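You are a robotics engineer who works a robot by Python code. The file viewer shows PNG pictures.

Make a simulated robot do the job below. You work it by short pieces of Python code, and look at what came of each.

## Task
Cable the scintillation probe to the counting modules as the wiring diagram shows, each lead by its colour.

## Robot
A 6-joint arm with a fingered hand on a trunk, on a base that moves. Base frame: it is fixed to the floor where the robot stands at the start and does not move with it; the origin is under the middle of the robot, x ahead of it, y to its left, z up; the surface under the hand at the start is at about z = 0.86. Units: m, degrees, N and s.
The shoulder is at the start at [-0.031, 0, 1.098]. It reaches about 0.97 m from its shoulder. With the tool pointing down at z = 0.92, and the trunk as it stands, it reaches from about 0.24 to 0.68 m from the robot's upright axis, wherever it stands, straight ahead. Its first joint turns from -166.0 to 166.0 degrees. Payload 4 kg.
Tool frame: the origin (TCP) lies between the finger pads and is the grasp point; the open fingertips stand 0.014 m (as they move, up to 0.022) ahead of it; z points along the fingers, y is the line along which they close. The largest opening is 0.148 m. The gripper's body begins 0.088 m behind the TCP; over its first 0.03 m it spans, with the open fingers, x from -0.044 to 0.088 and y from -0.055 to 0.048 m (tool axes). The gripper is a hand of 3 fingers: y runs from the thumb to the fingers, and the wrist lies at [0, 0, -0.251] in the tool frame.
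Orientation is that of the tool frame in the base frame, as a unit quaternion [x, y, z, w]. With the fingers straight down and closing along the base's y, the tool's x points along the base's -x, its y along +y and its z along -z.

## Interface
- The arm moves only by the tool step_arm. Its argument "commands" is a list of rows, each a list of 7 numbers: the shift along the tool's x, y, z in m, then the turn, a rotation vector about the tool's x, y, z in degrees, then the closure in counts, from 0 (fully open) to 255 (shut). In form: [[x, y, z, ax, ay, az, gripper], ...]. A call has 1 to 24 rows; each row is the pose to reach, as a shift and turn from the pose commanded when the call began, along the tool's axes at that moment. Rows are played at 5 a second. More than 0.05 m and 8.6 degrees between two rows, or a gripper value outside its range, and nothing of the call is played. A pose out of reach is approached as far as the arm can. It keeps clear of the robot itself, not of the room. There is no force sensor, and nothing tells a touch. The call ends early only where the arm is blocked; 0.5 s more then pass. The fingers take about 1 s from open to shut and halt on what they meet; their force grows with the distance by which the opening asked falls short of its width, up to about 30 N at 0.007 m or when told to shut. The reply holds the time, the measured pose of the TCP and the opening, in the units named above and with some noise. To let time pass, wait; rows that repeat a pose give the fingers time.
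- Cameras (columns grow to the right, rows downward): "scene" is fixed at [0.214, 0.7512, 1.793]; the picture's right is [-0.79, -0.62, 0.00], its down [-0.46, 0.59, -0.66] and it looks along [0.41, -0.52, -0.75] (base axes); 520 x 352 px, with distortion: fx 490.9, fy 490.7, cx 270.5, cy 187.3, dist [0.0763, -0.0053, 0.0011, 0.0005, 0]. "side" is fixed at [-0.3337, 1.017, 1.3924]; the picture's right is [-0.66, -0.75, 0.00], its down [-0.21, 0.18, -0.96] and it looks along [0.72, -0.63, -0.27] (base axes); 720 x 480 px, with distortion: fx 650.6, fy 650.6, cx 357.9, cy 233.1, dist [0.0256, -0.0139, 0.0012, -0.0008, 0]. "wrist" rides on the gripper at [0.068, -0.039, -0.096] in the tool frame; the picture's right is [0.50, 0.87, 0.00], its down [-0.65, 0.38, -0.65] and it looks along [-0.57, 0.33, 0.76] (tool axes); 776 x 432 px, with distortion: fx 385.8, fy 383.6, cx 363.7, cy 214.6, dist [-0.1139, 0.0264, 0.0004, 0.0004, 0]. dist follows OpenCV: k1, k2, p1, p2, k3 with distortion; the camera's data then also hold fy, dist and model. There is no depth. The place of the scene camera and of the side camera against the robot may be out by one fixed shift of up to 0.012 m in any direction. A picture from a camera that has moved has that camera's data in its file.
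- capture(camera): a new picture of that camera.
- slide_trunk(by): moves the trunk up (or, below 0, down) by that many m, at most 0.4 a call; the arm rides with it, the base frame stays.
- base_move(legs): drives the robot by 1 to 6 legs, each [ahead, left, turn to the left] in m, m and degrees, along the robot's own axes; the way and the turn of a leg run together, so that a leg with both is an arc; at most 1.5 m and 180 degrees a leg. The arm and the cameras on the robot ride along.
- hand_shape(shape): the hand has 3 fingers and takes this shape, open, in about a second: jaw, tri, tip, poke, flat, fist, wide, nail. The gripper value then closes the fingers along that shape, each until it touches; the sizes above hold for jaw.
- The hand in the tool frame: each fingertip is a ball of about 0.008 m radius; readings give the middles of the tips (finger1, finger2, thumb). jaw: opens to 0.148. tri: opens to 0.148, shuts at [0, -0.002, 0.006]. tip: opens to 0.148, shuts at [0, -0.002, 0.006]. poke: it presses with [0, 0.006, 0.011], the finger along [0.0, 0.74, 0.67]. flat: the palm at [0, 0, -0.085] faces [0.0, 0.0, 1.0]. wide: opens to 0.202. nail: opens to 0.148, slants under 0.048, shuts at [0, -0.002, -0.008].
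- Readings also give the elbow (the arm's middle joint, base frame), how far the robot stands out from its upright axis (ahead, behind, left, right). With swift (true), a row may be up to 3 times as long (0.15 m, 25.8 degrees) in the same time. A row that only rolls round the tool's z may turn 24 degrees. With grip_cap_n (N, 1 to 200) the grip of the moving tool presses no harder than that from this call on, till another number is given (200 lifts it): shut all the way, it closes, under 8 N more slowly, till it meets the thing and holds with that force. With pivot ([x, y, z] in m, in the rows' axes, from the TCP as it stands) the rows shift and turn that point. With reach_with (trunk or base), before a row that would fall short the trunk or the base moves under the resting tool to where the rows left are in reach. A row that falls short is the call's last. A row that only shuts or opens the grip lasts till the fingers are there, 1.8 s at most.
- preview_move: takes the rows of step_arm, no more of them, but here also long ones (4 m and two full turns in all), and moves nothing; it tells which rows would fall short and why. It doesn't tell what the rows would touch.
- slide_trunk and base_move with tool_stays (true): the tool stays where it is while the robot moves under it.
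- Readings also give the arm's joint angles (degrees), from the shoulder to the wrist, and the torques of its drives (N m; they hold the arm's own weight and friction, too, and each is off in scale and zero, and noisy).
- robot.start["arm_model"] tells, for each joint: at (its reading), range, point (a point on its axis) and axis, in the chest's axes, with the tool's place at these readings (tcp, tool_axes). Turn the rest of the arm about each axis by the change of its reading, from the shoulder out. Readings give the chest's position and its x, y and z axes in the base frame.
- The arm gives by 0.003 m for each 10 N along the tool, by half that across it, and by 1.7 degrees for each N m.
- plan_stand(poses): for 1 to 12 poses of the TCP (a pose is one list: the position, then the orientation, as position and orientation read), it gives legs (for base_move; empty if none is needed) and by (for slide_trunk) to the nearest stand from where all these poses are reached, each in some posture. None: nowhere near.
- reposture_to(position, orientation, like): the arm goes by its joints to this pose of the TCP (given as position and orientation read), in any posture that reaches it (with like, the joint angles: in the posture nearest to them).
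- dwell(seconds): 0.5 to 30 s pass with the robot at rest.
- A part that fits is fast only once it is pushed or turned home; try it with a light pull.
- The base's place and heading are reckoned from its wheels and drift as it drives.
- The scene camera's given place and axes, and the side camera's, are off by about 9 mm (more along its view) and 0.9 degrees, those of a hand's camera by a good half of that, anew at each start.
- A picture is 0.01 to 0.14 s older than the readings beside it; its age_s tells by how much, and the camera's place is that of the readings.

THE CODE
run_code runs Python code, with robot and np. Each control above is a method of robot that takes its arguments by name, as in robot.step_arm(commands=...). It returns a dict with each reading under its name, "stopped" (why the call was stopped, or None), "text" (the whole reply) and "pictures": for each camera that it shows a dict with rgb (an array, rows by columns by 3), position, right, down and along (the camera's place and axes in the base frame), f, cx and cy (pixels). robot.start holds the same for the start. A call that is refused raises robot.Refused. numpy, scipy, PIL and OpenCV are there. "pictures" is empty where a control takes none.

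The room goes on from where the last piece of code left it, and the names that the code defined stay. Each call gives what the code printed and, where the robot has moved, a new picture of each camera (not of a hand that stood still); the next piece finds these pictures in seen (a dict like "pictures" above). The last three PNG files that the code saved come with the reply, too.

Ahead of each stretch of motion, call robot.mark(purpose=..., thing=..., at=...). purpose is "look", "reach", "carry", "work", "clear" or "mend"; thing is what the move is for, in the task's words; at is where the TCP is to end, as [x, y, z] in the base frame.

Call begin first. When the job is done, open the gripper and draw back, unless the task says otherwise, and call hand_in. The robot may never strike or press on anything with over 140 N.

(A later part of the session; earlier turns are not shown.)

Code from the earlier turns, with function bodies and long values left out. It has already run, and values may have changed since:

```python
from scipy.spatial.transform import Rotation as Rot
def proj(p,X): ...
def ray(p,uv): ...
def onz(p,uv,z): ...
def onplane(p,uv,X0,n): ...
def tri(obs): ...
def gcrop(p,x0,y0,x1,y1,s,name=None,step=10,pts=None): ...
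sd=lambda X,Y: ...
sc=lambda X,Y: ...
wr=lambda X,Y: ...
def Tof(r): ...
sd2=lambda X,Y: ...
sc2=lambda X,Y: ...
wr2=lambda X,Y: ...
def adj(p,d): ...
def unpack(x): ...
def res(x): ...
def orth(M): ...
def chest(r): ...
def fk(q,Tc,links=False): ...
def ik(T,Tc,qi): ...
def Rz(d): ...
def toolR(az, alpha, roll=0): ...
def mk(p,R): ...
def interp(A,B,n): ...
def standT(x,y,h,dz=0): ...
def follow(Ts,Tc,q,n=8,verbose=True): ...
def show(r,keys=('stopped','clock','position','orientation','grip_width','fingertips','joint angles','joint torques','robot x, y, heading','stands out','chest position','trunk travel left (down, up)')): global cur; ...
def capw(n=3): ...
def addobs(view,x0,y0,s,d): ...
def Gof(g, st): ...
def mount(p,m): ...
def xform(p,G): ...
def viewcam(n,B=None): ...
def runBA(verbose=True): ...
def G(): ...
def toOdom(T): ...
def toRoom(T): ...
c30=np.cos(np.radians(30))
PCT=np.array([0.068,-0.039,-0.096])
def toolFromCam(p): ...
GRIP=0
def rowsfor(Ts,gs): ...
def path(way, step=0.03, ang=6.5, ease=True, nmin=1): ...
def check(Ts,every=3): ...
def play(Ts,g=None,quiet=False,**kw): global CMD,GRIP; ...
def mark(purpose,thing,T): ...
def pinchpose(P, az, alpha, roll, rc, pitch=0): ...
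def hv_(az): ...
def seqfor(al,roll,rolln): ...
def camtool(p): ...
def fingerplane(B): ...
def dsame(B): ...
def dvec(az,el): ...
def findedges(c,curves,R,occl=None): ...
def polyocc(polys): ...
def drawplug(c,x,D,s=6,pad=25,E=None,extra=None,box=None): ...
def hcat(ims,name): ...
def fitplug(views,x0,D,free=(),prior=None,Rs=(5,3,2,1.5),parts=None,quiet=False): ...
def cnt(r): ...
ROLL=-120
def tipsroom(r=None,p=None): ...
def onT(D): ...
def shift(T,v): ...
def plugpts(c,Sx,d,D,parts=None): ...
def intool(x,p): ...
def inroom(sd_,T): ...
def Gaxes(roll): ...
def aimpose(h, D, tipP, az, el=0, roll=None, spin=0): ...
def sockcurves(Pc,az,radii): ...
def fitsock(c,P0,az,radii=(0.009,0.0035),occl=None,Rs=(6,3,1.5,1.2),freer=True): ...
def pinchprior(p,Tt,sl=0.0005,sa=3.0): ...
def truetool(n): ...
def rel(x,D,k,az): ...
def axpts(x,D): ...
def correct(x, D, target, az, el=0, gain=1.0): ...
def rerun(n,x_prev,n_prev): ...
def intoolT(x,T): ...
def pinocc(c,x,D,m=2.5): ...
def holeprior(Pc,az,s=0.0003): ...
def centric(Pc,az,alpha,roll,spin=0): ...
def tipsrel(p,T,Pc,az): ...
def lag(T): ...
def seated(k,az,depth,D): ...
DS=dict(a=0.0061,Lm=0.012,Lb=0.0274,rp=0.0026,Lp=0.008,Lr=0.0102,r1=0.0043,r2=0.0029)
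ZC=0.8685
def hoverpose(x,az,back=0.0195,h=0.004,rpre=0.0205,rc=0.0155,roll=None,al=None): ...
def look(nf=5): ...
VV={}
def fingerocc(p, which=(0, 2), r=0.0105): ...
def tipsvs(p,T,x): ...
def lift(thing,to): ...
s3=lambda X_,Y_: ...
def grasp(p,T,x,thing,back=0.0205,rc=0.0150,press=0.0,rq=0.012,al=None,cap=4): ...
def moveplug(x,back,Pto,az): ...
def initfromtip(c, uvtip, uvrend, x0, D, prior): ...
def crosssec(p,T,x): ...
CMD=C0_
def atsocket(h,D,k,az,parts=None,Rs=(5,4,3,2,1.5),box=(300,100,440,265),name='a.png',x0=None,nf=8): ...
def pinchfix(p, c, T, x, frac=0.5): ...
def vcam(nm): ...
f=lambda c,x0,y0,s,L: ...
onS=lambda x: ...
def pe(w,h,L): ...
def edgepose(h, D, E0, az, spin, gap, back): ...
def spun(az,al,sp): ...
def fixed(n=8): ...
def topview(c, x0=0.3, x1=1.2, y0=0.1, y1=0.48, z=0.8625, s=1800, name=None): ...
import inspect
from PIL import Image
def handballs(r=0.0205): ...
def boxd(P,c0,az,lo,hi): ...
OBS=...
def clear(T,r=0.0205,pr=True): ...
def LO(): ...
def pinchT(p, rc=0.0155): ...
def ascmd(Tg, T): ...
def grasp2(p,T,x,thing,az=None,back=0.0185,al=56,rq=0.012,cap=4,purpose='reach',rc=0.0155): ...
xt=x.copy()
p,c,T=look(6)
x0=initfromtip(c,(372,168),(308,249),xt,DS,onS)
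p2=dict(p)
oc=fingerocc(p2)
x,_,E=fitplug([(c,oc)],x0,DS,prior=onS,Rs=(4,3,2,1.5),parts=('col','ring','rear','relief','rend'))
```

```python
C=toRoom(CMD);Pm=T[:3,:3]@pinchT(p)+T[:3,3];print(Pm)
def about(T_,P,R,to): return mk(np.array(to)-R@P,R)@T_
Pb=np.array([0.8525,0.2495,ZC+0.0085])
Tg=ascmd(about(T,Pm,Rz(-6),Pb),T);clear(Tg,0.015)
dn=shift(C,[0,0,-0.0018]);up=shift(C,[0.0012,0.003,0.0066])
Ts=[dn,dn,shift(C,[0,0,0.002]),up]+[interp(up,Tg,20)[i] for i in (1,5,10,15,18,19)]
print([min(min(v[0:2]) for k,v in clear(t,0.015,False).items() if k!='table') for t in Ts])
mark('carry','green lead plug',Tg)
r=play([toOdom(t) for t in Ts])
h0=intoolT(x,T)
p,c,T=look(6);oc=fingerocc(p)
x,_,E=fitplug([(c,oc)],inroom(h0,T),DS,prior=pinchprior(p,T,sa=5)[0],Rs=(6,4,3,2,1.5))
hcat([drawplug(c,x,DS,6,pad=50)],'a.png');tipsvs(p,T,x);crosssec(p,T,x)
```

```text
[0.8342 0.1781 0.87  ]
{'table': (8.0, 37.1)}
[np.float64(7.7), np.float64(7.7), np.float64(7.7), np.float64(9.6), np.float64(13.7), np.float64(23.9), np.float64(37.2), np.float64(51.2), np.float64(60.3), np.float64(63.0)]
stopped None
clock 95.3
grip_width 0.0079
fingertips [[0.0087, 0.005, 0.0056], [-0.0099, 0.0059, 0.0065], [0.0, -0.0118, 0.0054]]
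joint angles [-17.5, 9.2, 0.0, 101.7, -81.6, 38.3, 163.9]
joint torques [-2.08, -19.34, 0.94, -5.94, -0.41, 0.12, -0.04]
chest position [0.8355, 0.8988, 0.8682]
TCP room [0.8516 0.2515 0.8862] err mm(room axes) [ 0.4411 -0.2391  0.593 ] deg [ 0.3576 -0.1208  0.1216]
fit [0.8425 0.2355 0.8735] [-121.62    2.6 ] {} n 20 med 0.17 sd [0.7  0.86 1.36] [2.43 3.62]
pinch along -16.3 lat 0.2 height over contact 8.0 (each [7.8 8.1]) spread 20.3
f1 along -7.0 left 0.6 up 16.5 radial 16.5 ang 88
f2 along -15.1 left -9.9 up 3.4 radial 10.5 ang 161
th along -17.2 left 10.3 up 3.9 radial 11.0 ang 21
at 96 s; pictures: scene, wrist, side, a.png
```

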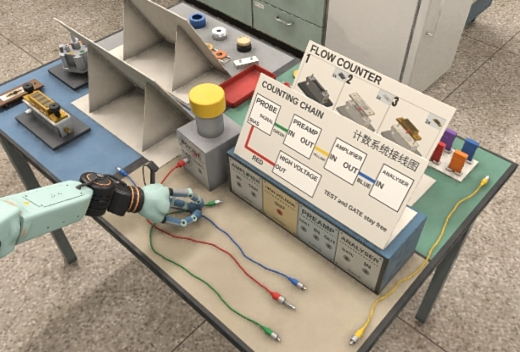

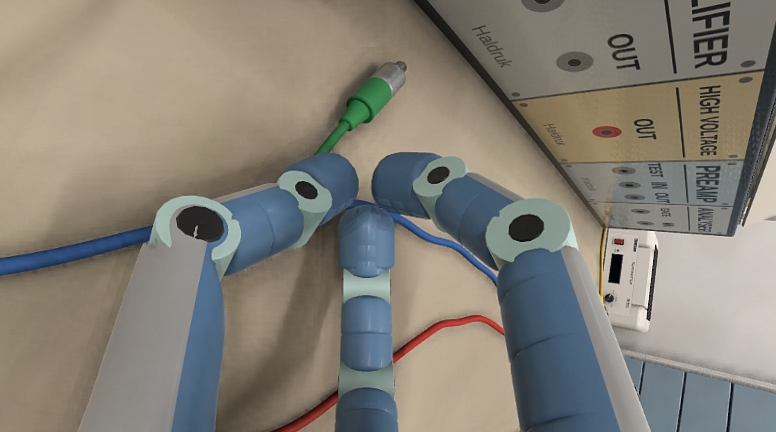

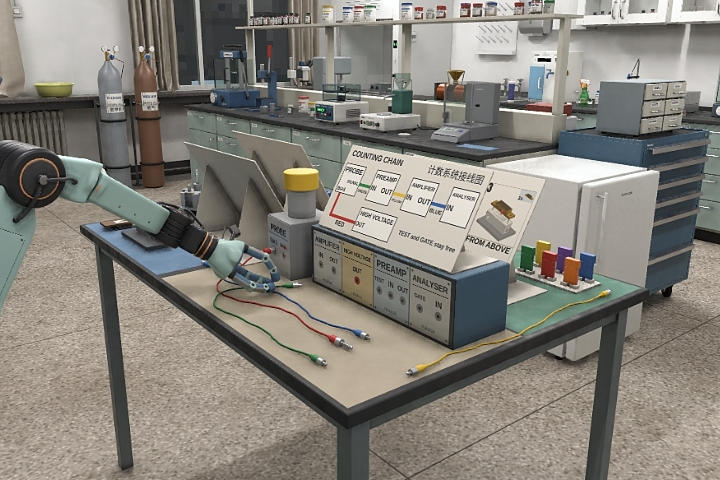

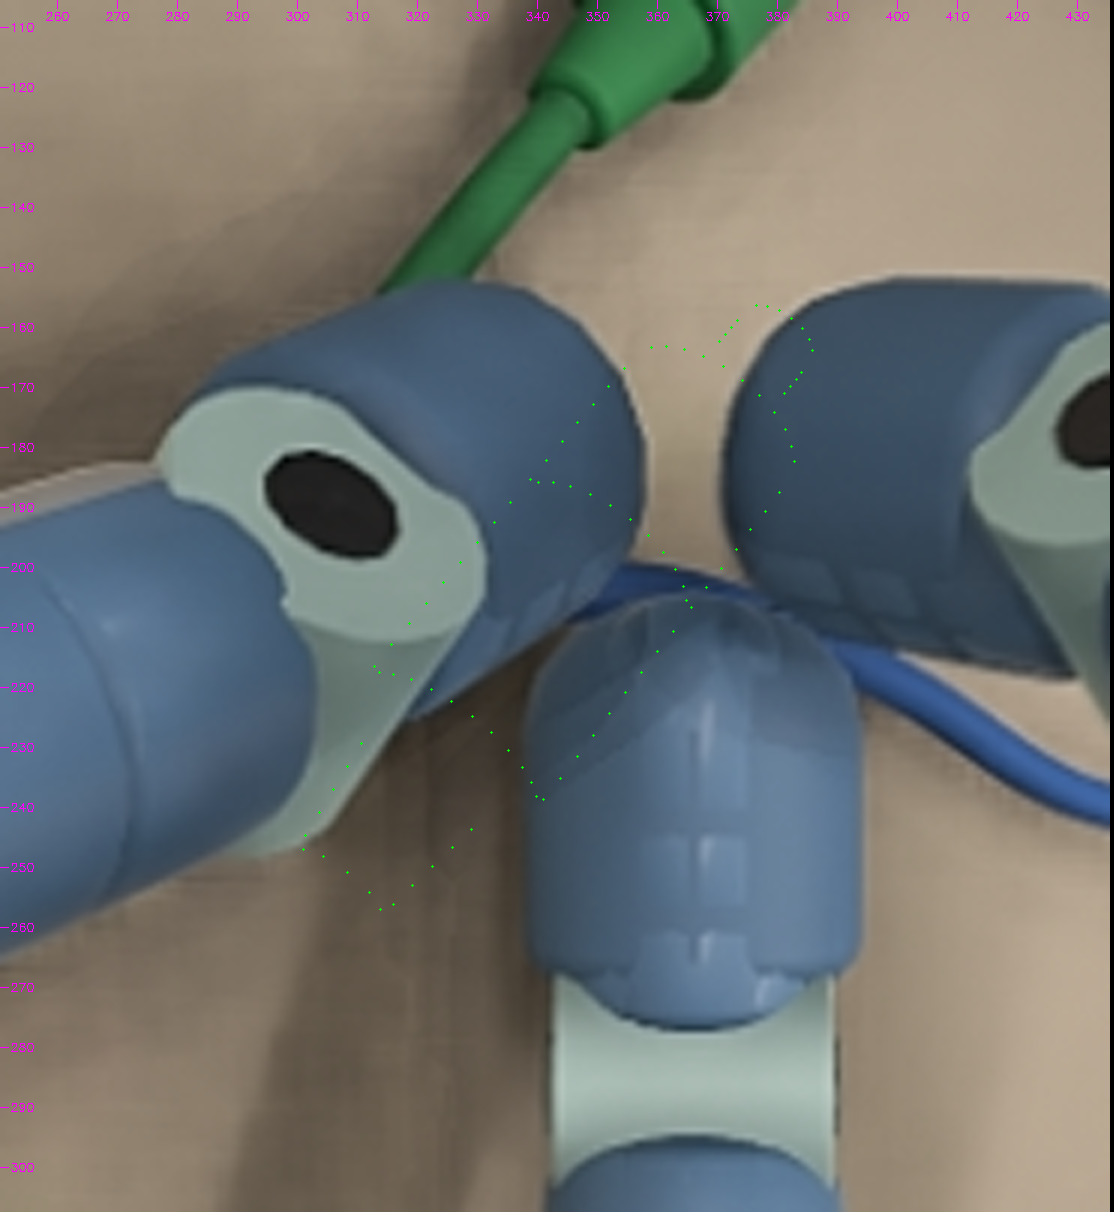

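```python
x0=initfromtip(c,(405,65),(343,124),xt,DS,onS)
xt,_,E=fitplug([(c,oc)],x0,DS,prior=onS,Rs=(4,3,2,1.5))
hcat([drawplug(c,xt,DS,6,pad=30)],'a.png')
Tn=mk([0.805,0.275,0.935],toolR(-116,42,ROLL))
B_=np.array([np.r_[hv_(a)*0.082+[0,0,z],0.012] for a in (30,150,270) for z in (0.006,-0.03)]);P_=B_[:,:3]@Tn[:3,:3].T+Tn[:3,3]
print({k:round(float((boxd(P_,*v)-B_[:,3]).min()*1e3)) for k,v in OBS.items()})
Ts=path([Tn],step=0.025,ang=6);check(Ts,2)
mark('mend','green lead plug',Tn)
r=play(Ts,list(np.linspace(GRIP,cnt(0.04),len(Ts))))
r=robot.hand_shape(shape='nail');show(r,keys=('stopped','clock','grip_width','fingertips'));GRIP=0
```

```text
fit [0.8315 0.1872 0.8652] [-123.29   -0.39] {} n 101 med 0.12 sd [0.18 0.14 0.17] [0.11 0.14]
{'probe': 81, 'rack': 61, 'card': 67, 'table': 31, 'redfar': 88}
0 [0.8435 0.2556 0.8938] [-16.   8. 101. -76.  37. 157.] 0.0 
2 [0.8127 0.2711 0.9268] [-10.   3.  96. -46.  36. 124.] 0.0 
3 [0.805 0.275 0.935] [ -8.   3.  94. -39.  38. 116.] 0.0 
stopped None
clock 96.8
grip_width 0.063
fingertips [[0.0337, 0.0192, 0.0056], [-0.0336, 0.02, 0.0056], [-0.0004, -0.0406, 0.0067]]
joint angles [-8.0, 2.9, 0.0, 93.5, -37.5, 37.9, 115.0]
joint torques [-2.02, -17.27, 1.11, -6.75, -0.27, -0.32, -0.01]
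chest position [0.8354, 0.8988, 0.8682]
TCP room [0.8045 0.2728 0.9356] err mm(room axes) [-0.5456 -2.1877  0.6   ] deg [0.3198 0.107  0.2104]
stopped None
clock 97.7
grip_width 0.143
fingertips [[0.07, 0.0397, 0.0054], [-0.0706, 0.0408, 0.0062], [0.0001, -0.0817, 0.0061]]
at 98 s; pictures: scene, wrist, side, a.png
```

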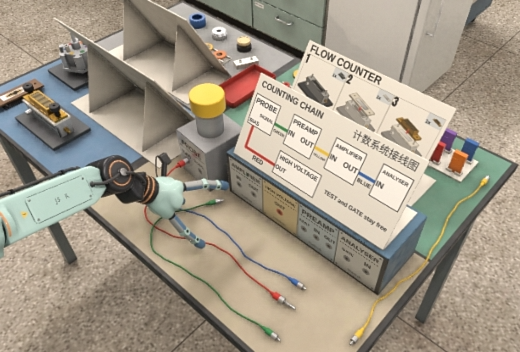

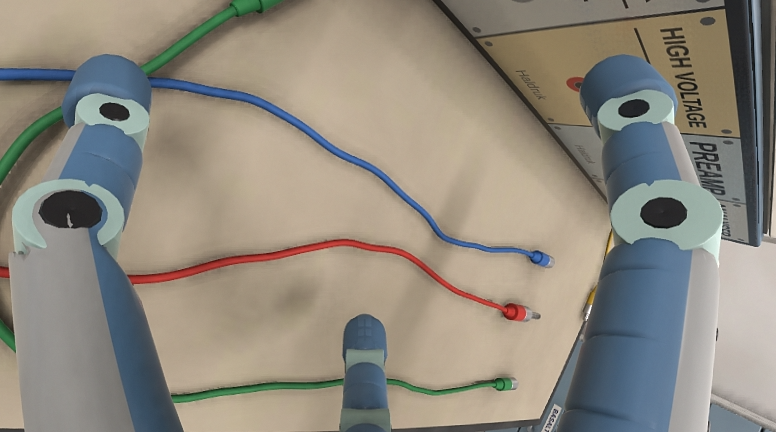

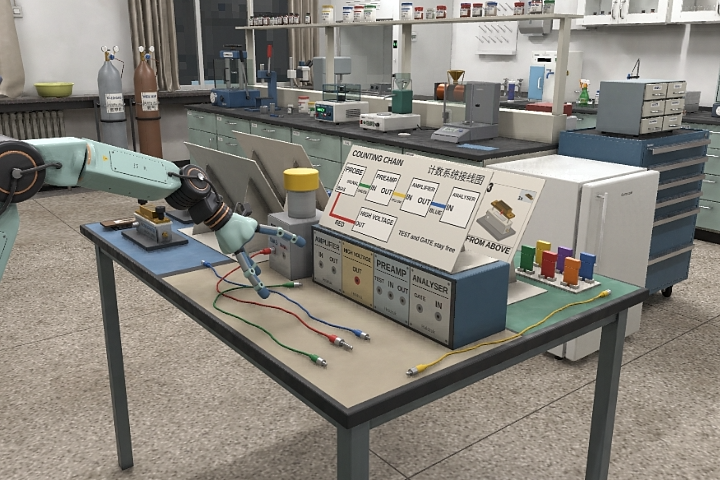

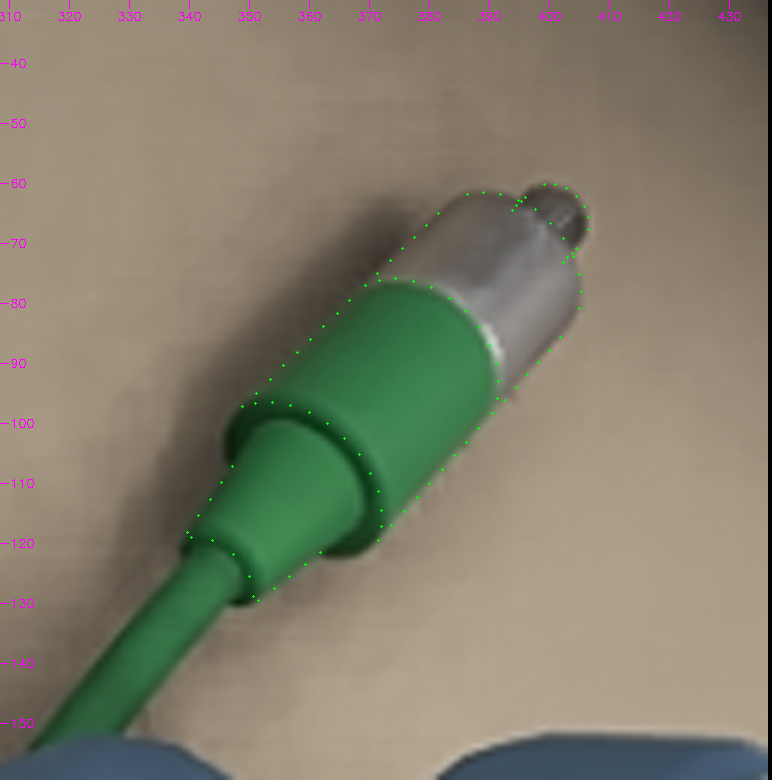

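```python
Pp=xt[:3]-0.0185*dvec(xt[3],0)
Th=pinchpose(np.r_[Pp[:2],ZC+0.022]-0.012*hv_(-123),-123,42,ROLL,0.0215);clear(Th,0.03)
Ts=path([Th],step=0.015,ang=5,nmin=5);rs=np.r_[np.linspace(0.066,0.0215,len(Ts)-1),0.0215]
for t,r_ in zip(Ts,rs): clear(toRoom(t),min(r_+0.015,0.082))
check(Ts,2)
mark('reach','green lead plug',Th)
r=play(Ts,[cnt(v) for v in rs])
p,c,T=look(8)
Image.fromarray(gcrop(c,200,90,560,330,4)).save('a.png')
CS,CC=fixed(10)
hcat([gcrop(CS,240,235,330,305,8),gcrop(CC,160,160,250,230,8)],'b.png')
```

```text
{'probe': (18.8, 14.3), 'table': (19.7, 77.5)}
{}
{}
{}
{}
{'table': (22.7, 85.7)}
{'probe': (23.1, 20.3), 'table': (20.2, 80.3)}
{'probe': (17.2, 14.3), 'table': (17.5, 77.5)}
0 [0.8084 0.2695 0.9323] [ -9.   4.  93. -39.  39. 117.] 0.0 
2 [0.8221 0.2477 0.9213] [-11.   8.  88. -42.  42. 122.] 0.0 
4 [0.8358 0.2258 0.9104] [-13.  13.  83. -44.  45. 126.] 0.0 
6 [0.846  0.2094 0.9022] [-14.  17.  78. -44.  47. 128.] 0.0 
stopped None
clock 99.6
grip_width 0.0441
fingertips [[0.0199, 0.0122, -0.0086], [-0.0198, 0.0123, -0.0082], [-0.0003, -0.0298, -0.0076]]
joint angles [-13.9, 17.4, 0.0, 77.1, -43.8, 47.7, 127.1]
joint torques [-2.01, -22.77, 0.9, -6.37, -0.4, -0.34, 0.01]
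chest position [0.8355, 0.8988, 0.8682]
TCP room [0.8463 0.2078 0.9016] err mm(room axes) [ 0.2538 -1.6279 -0.552 ] deg [ 0.0663 -0.0314  0.0428]
at 100 s; pictures: scene, wrist, side, a.png, b.png
```

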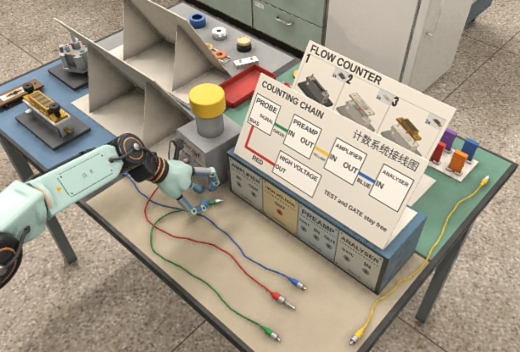

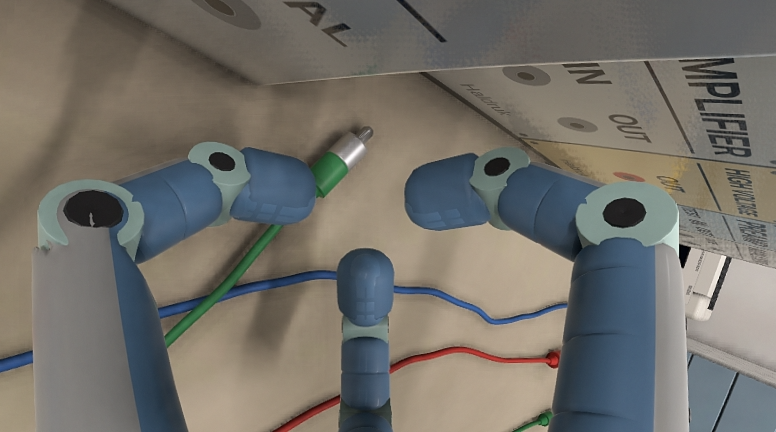

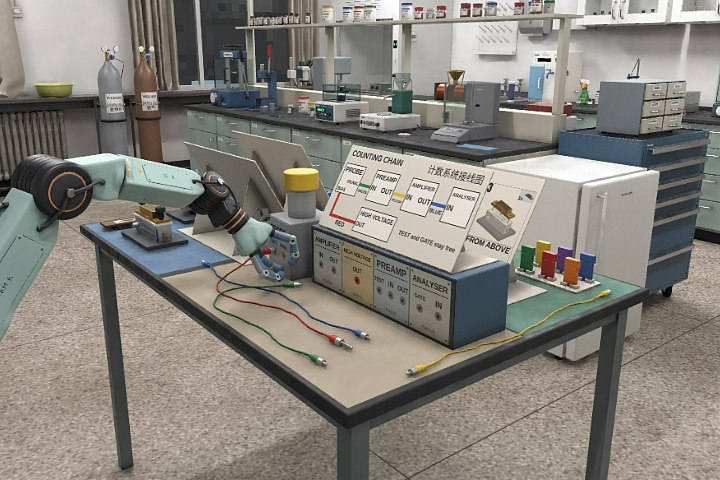

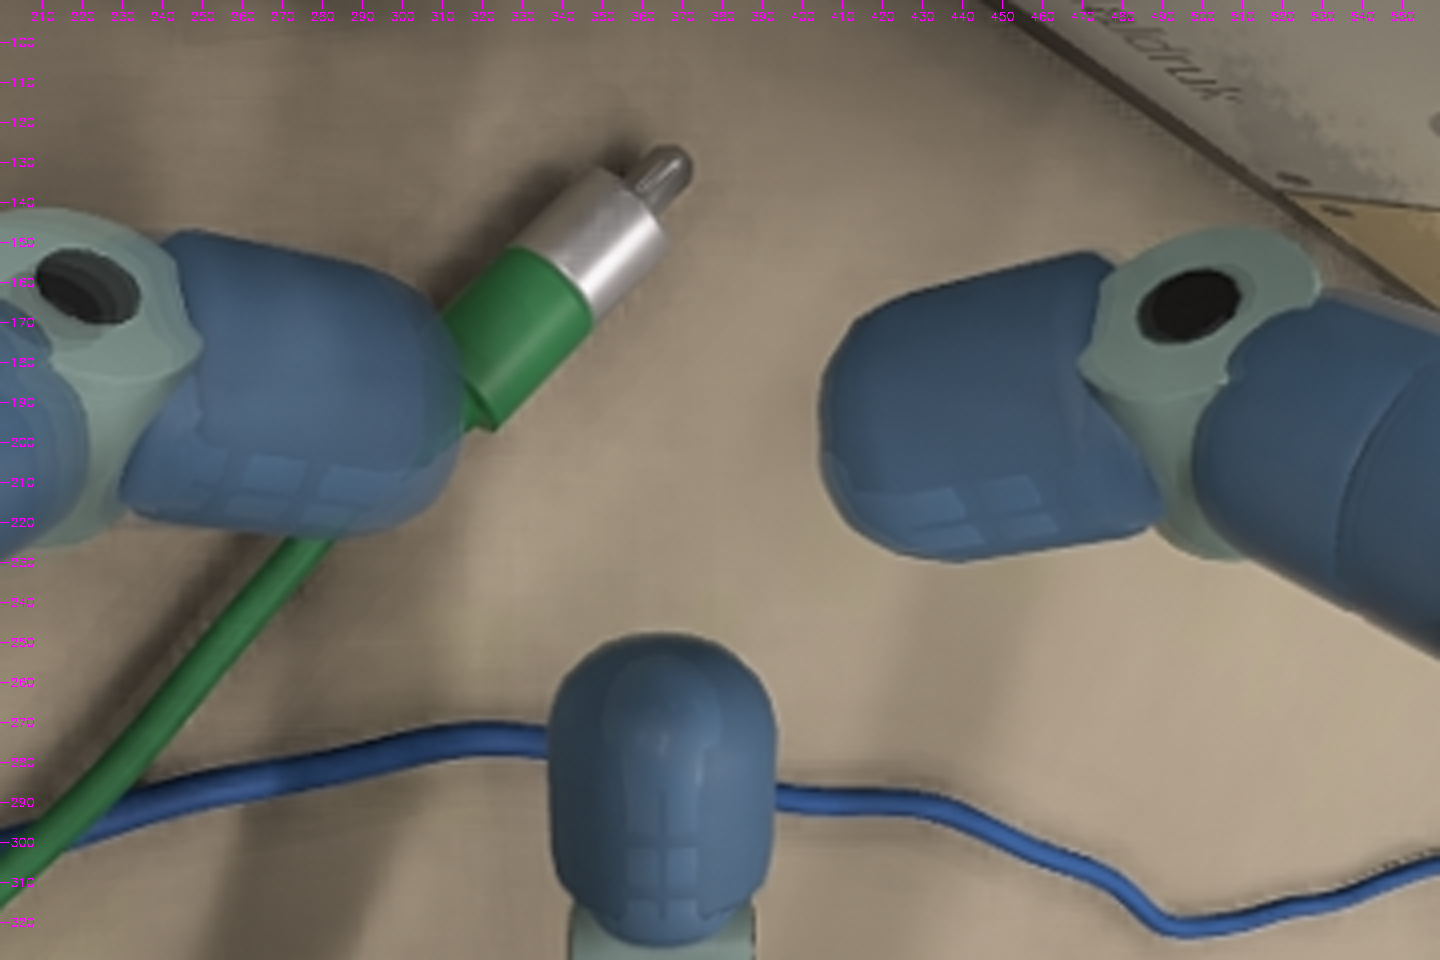

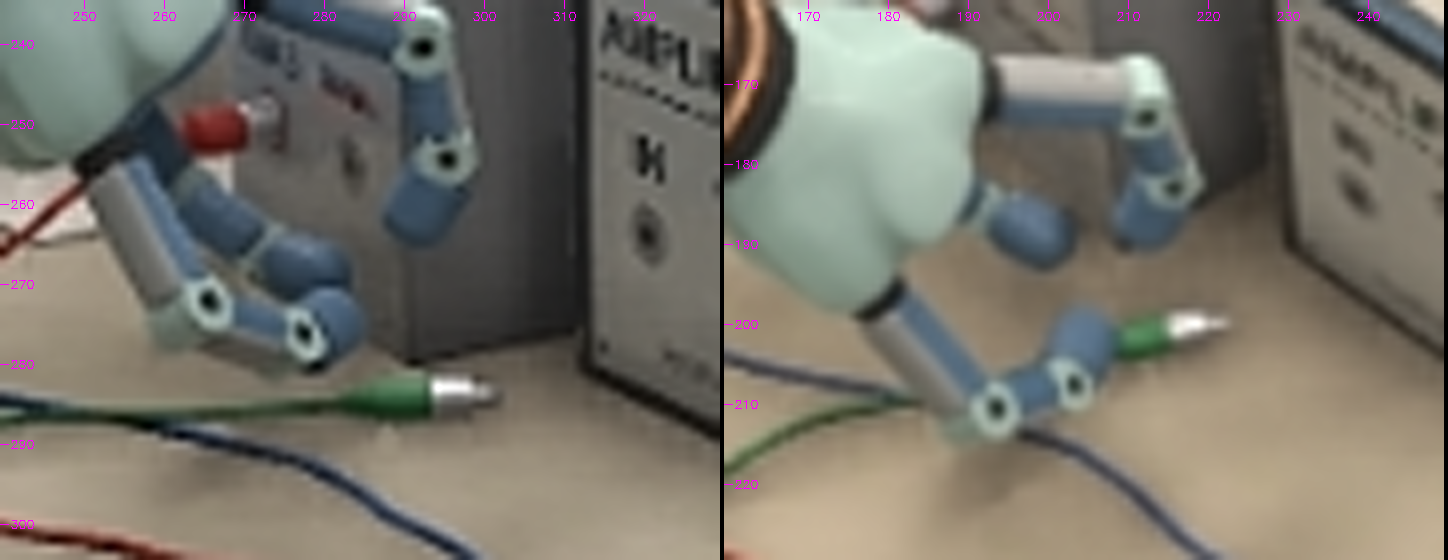

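```python
p,c,T=look(10)
def enh(im,g=0.7,k=1.15): return np.clip((im/255.)**g*255*k,0,255).astype(np.uint8)
ct=camtool(p);print(proj(ct,p['tips']))
hcat([enh(gcrop(c,180,125,330,245,5,pts=proj(ct,p['tips']))),enh(gcrop(c,390,125,540,245,5,pts=proj(ct,p['tips'])))],'a.png')
CS,CC=fixed(24)
hcat([enh(gcrop(CS,268,235,308,290,16)),enh(gcrop(CC,188,168,228,220,16))],'b.png')
```

```text
[[436.1657 202.529 ]
 [367.4777 277.3984]
 [275.7447 191.0986]]
at 100 s; pictures: a.png, b.png
```

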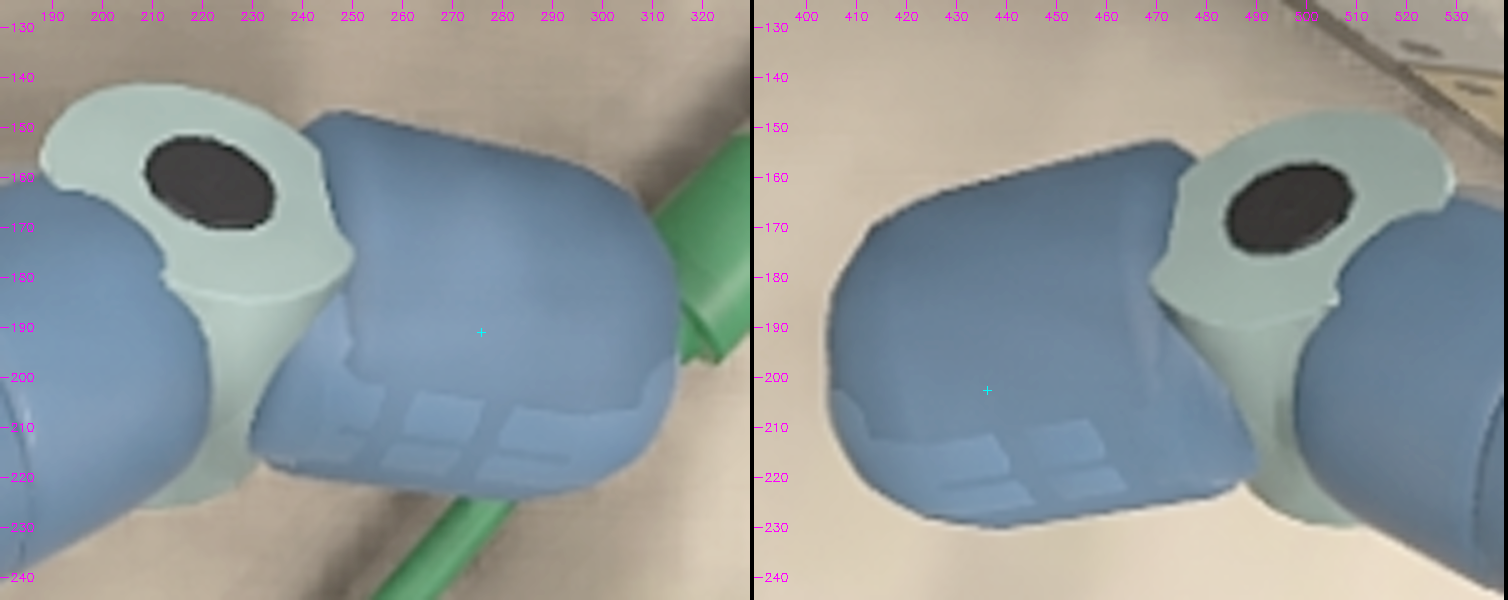

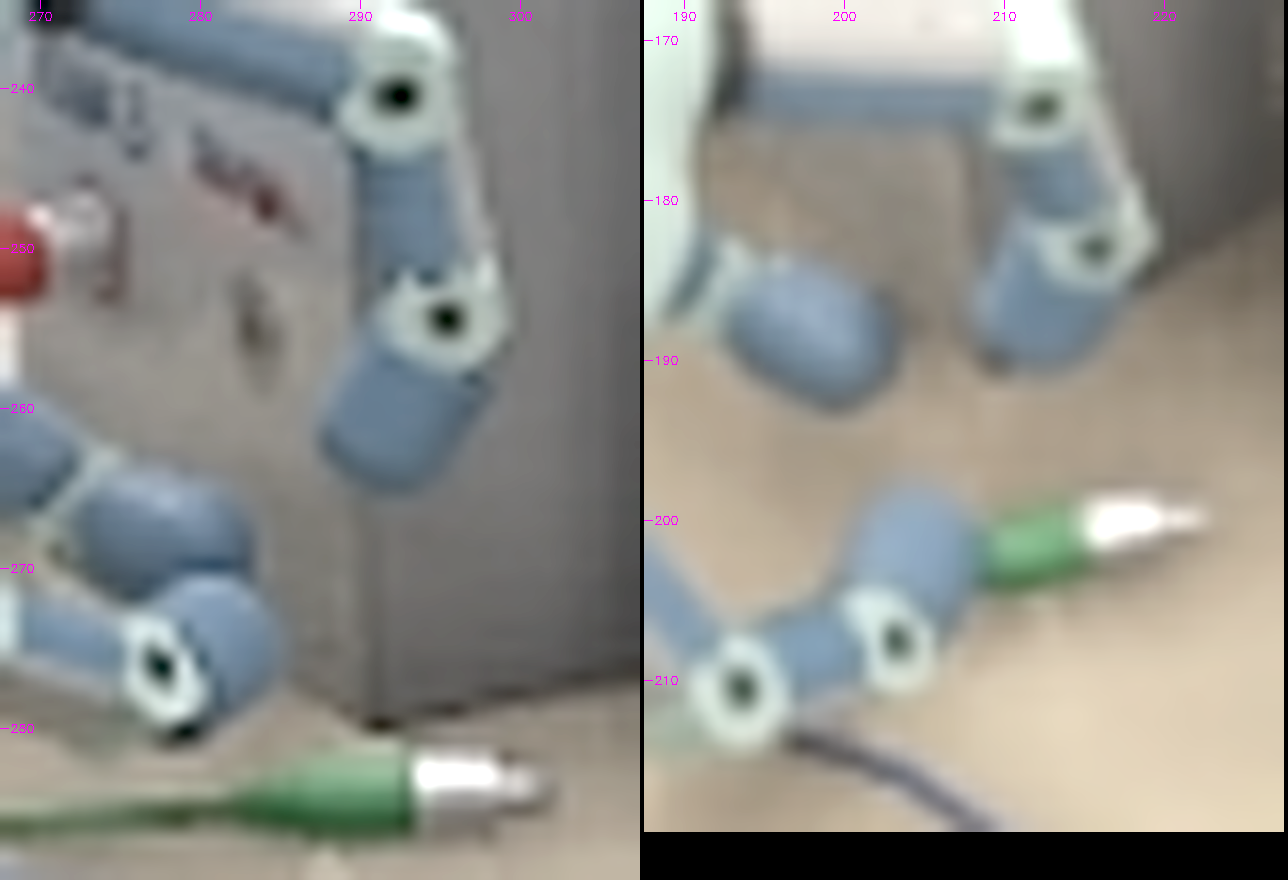

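```python
def opencl(Tn):
    B_=np.array([np.r_[hv_(a)*rr+[0,0,z],0.012] for a in (30,150,270) for rr,z in ((0.082,0.006),(0.085,-0.02),(0.08,-0.045),(0.05,0.012),(0.03,0.012))]);P_=B_[:,:3]@Tn[:3,:3].T+Tn[:3,3]
    return {k:round(float((boxd(P_,*v)-B_[:,3]).min()*1e3)) for k,v in OBS.items()}
for pos,al in (([0.84,0.235,0.917],46),([0.835,0.24,0.92],48)):
    Tn=mk(pos,toolR(-121,al,ROLL));print(opencl(Tn));clear(Tn,0.03)
Tn=mk([0.835,0.24,0.92],toolR(-121,48,ROLL))
Ts=path([Tn],step=0.02,ang=5,nmin=2)
mark('mend','green lead plug',Tn)
r=play(Ts,list(np.linspace(GRIP,cnt(0.045),len(Ts)+1)[1:]),quiet=True)
r=robot.hand_shape(shape='jaw');show(r,keys=('stopped','clock','grip_width','fingertips'));GRIP=0
Th=hoverpose(xt,-123,back=0.0195,h=0.005);clear(Th)
Ts=path([Th],step=0.012,ang=4,nmin=5);rs=np.interp(np.arange(len(Ts)),[0,len(Ts)-3,len(Ts)-1],[0.066,0.0205,0.0205])
for i,t in enumerate(Ts): clear(toRoom(t),([0.082]+list(rs))[i])
check(Ts,2)
```

```text
{'probe': 33, 'rack': 29, 'card': 41, 'table': 11, 'redfar': 32}
{}
{'probe': 37, 'rack': 36, 'card': 44, 'table': 14, 'redfar': 39}
{}
TCP room [0.8348 0.2389 0.9195] err mm(room axes) [-0.1544 -1.0624 -0.5   ] deg [0.057  0.3455 0.0437]
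stopped None
clock 101.7
grip_width 0.1416
fingertips [[0.0702, 0.0404, 0.0063], [-0.0698, 0.0411, 0.0065], [0.0007, -0.0825, 0.0062]]
{'probe': (16.8, 29.3), 'table': (5.5, 36.9)}
{'table': (13.7, 80.5)}
{'table': (12.3, 70.9)}
{'table': (10.9, 61.2)}
{'probe': (21.1, 37.0), 'table': (9.8, 51.5)}
{'probe': (20.6, 31.9), 'table': (9.0, 41.7)}
{'probe': (16.8, 29.3), 'table': (5.5, 36.9)}
0 [0.8358 0.2364 0.9165] [-15.  10.  91. -58.  41. 140.] 0.0 
2 [0.8388 0.222  0.9027] [-16.  13.  91. -66.  41. 148.] 0.0 
4 [0.8418 0.2077 0.8888] [-16.  16.  90. -74.  41. 157.] 0.0 
5 [0.8425 0.2041 0.8854] [-16.  17.  90. -76.  42. 158.] 0.0
at 102 s; pictures: scene, wrist, side
```

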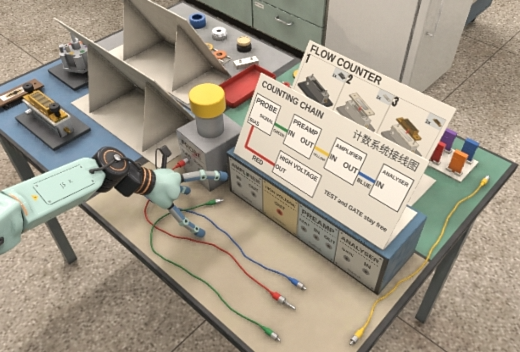

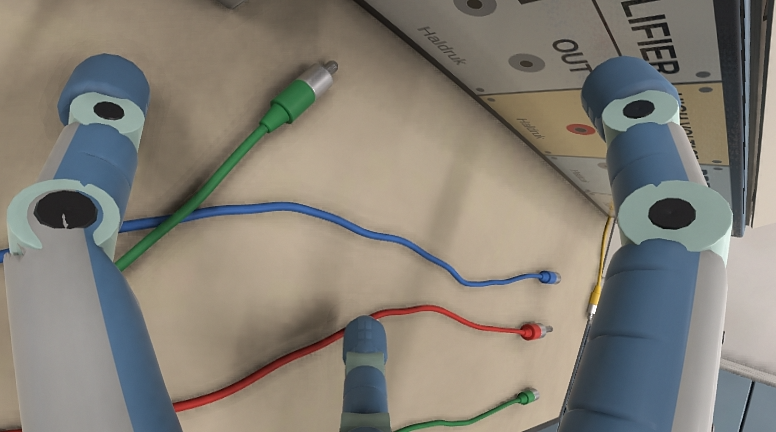

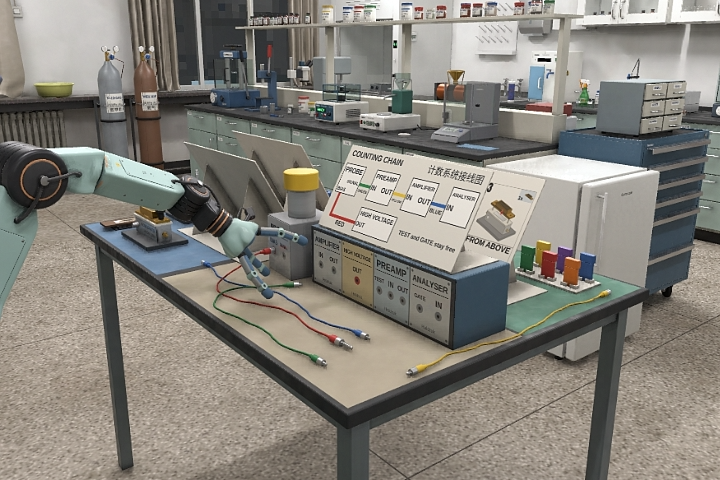

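```python
p,c,T=look(6)
x1,_,E=fitplug([(c,None)],xt,DS,prior=onS,Rs=(6,4,3,2,1.5))
imv=topview(c,0.78,0.92,0.17,0.30,s=6000,name='b.png');cv_=c
Th=hoverpose(x1,x1[3],back=0.0195,h=0.005)
Ts=path([Th],step=0.012,ang=4,nmin=5);rs=np.interp(np.arange(len(Ts)),[0,len(Ts)-3,len(Ts)-1],[0.064,0.0205,0.0205])
mark('reach','green lead plug',Th)
r=play(Ts,[cnt(v) for v in rs])
p,c,T=look(6);oc=fingerocc(p)
x,_,E=fitplug([(c,oc)],x1,DS,prior=onS,Rs=(6,4,3,2,1.5))
hcat([drawplug(c,x,DS,6,pad=40)],'a.png');tipsvs(p,T,x);print(T[:3,3]-toRoom(CMD)[:3,3])
```

```text
fit [0.8333 0.1857 0.8654] [-123.05   -0.02] {} n 101 med 0.14 sd [0.11 0.08 0.17] [0.11 0.17]
stopped None
clock 103.4
grip_width 0.0446
fingertips [[0.0232, 0.0128, 0.0063], [-0.023, 0.0125, 0.0065], [-0.0008, -0.0349, 0.0058]]
joint angles [-16.4, 16.8, 0.0, 88.9, -74.8, 41.2, 157.9]
joint torques [-1.11, -19.51, 0.97, -5.34, -0.21, 0.38, -0.11]
chest position [0.8355, 0.8989, 0.8681]
TCP room [0.847  0.2012 0.8866] err mm(room axes) [ 2.7417 -1.3322  1.2472] deg [0.665  0.3052 0.5228]
fit [0.8319 0.1846 0.8653] [-123.45   -0.05] {} n 101 med 0.22 sd [0.14 0.05 0.15] [0.14 0.16]
pinch along -25.6 lat 5.5 height over contact -0.0 (each [ 1.5 -1.5]) spread 52.3
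[ 0.0011 -0.0007 -0.0003]
at 104 s; pictures: scene, wrist, side, b.png, a.png
```

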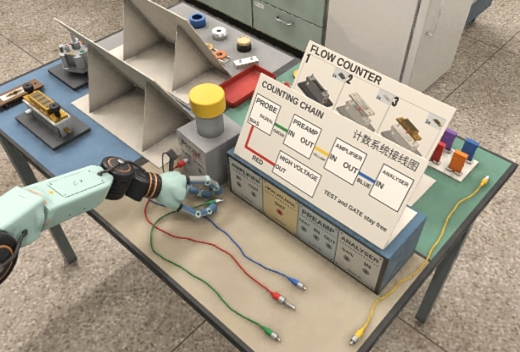

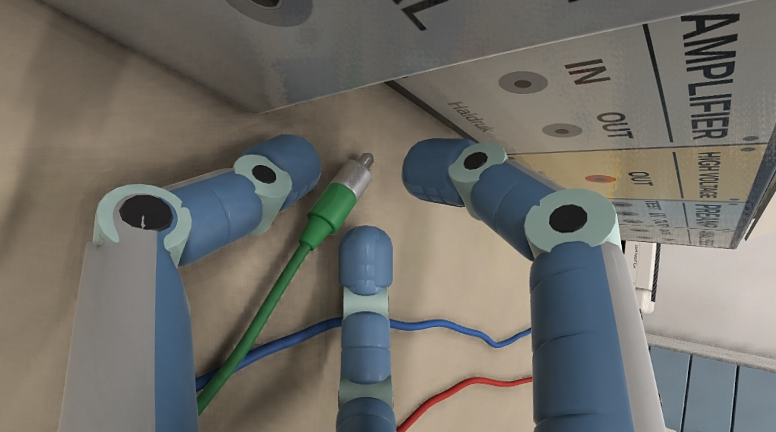

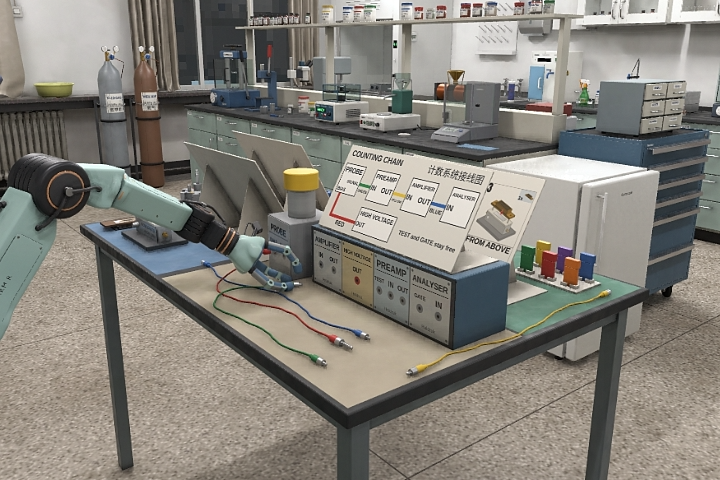

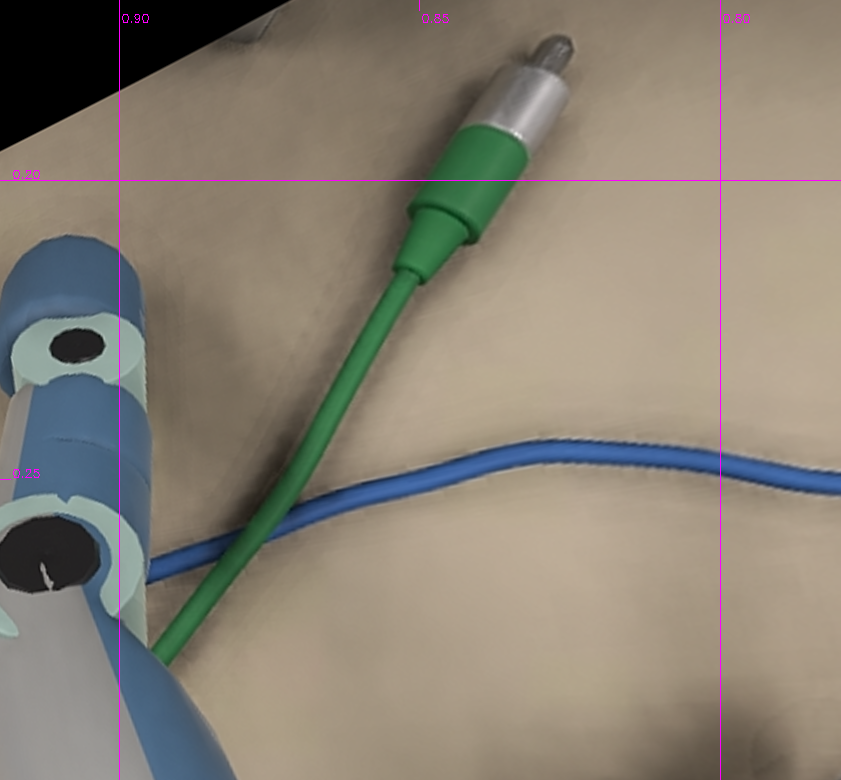

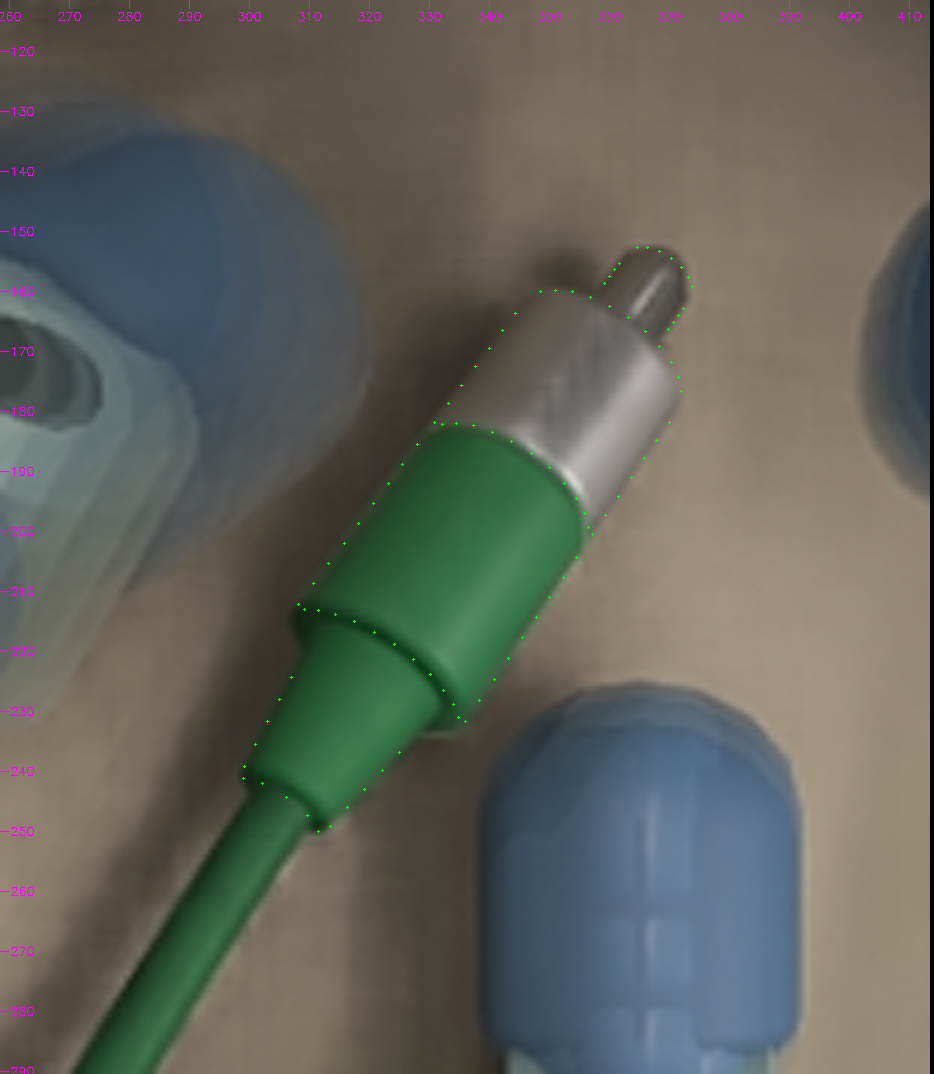

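```python
def nomtips(r): return np.array([hv_(a)*r+[0,0,0.0062] for a in (30,150,270)])+np.array([0.0002,-0.0002,0])
cur['fingertips']=nomtips(0.0205).tolist()
p,c,T=look(6);oc=fingerocc(p)
x,_,E=fitplug([(c,oc)],x,DS,prior=onS,Rs=(4,3,2,1.5));tipsvs(p,T,x);print(T[:3,3]-toRoom(CMD)[:3,3])
def grasp2(p,T,x,thing,az=None,back=0.0195,al=56,rq=0.0125,cap=3,purpose='reach',rc=0.0155,press=0.0012):
    az=x[3] if az is None else az;R=toolR(az,al,ROLL);tgt=x[:3]-back*dvec(x[3],0);tgt[2]=ZC-press
    Tg=ascmd(mk(tgt-R@pinchT(p,rc),R),T);C=toRoom(CMD);print('move',(Tg[:3,3]-C[:3,3])*1000)
    h=C[2,3]-Tg[2,3];pre=[interp(C,shift(Tg,[0,0,h*0.6]),3)[1],shift(Tg,[0,0,h*0.5])] if h>0.012 else []
    Ts=pre+[shift(Tg,[0,0,z]) for z in (0.0045,0.0022,0.0008,0,0,0)]
    mark(purpose,thing,Tg);play([toOdom(t) for t in Ts],[GRIP]*(len(Ts)-4)+[cnt(0.0175)]+[cnt(rq)]*3,grip_cap_n=cap)
grasp2(p,T,x,'green lead plug')
p,c,T=look(3);p,c,T=look(6);oc=fingerocc(p)
x,_,E=fitplug([(c,oc)],x,DS,prior=onS,Rs=(4,3,2,1.5))
hcat([drawplug(c,x,DS,6,pad=40,extra=proj(camtool(p),p['tips']))],'a.png');tipsvs(p,T,x);crosssec(p,T,x);print(T[:3,3]-toRoom(CMD)[:3,3])
```

```text
fit [0.832  0.1845 0.8654] [-123.67   -0.25] {} n 87 med 0.17 sd [0.15 0.05 0.15] [0.14 0.16]
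pinch along -22.4 lat 1.8 height over contact 4.7 (each [4.6 4.8]) spread 35.5
[ 0.0011 -0.0007 -0.0003]
move [-2.2181 -0.2855 -7.9662]
stopped None
clock 105.5
grip_width 0.0219
fingertips [[0.0119, 0.0068, 0.004], [-0.0126, 0.007, 0.004], [-0.0005, -0.0169, 0.0041]]
joint angles [-16.4, 17.8, 0.0, 88.8, -75.3, 42.4, 158.8]
joint torques [-1.38, -19.82, 1.02, -5.12, -0.1, 0.35, -0.09]
chest position [0.8356, 0.899, 0.8682]
TCP room [0.8421 0.2011 0.8784] err mm(room axes) [ 0.0612 -1.2001  1.0134] deg [ 0.3105 -0.0295  0.1402]
fit [0.8324 0.1859 0.8653] [-124.92   -0.06] {} n 76 med 0.12 sd [0.15 0.05 0.15] [0.15 0.16]
pinch along -21.3 lat -0.6 height over contact -0.5 (each [ 0.1 -1.1]) spread 26.8
f1 along -9.0 left -1.3 up 20.8 radial 20.9 ang 94
f2 along -20.6 left -14.0 up 3.3 radial 14.4 ang 167
th along -21.9 left 12.8 up 2.0 radial 12.9 ang 9
[ 0.0005  0.001  -0.0004]
at 106 s; pictures: scene, wrist, side, a.png
```

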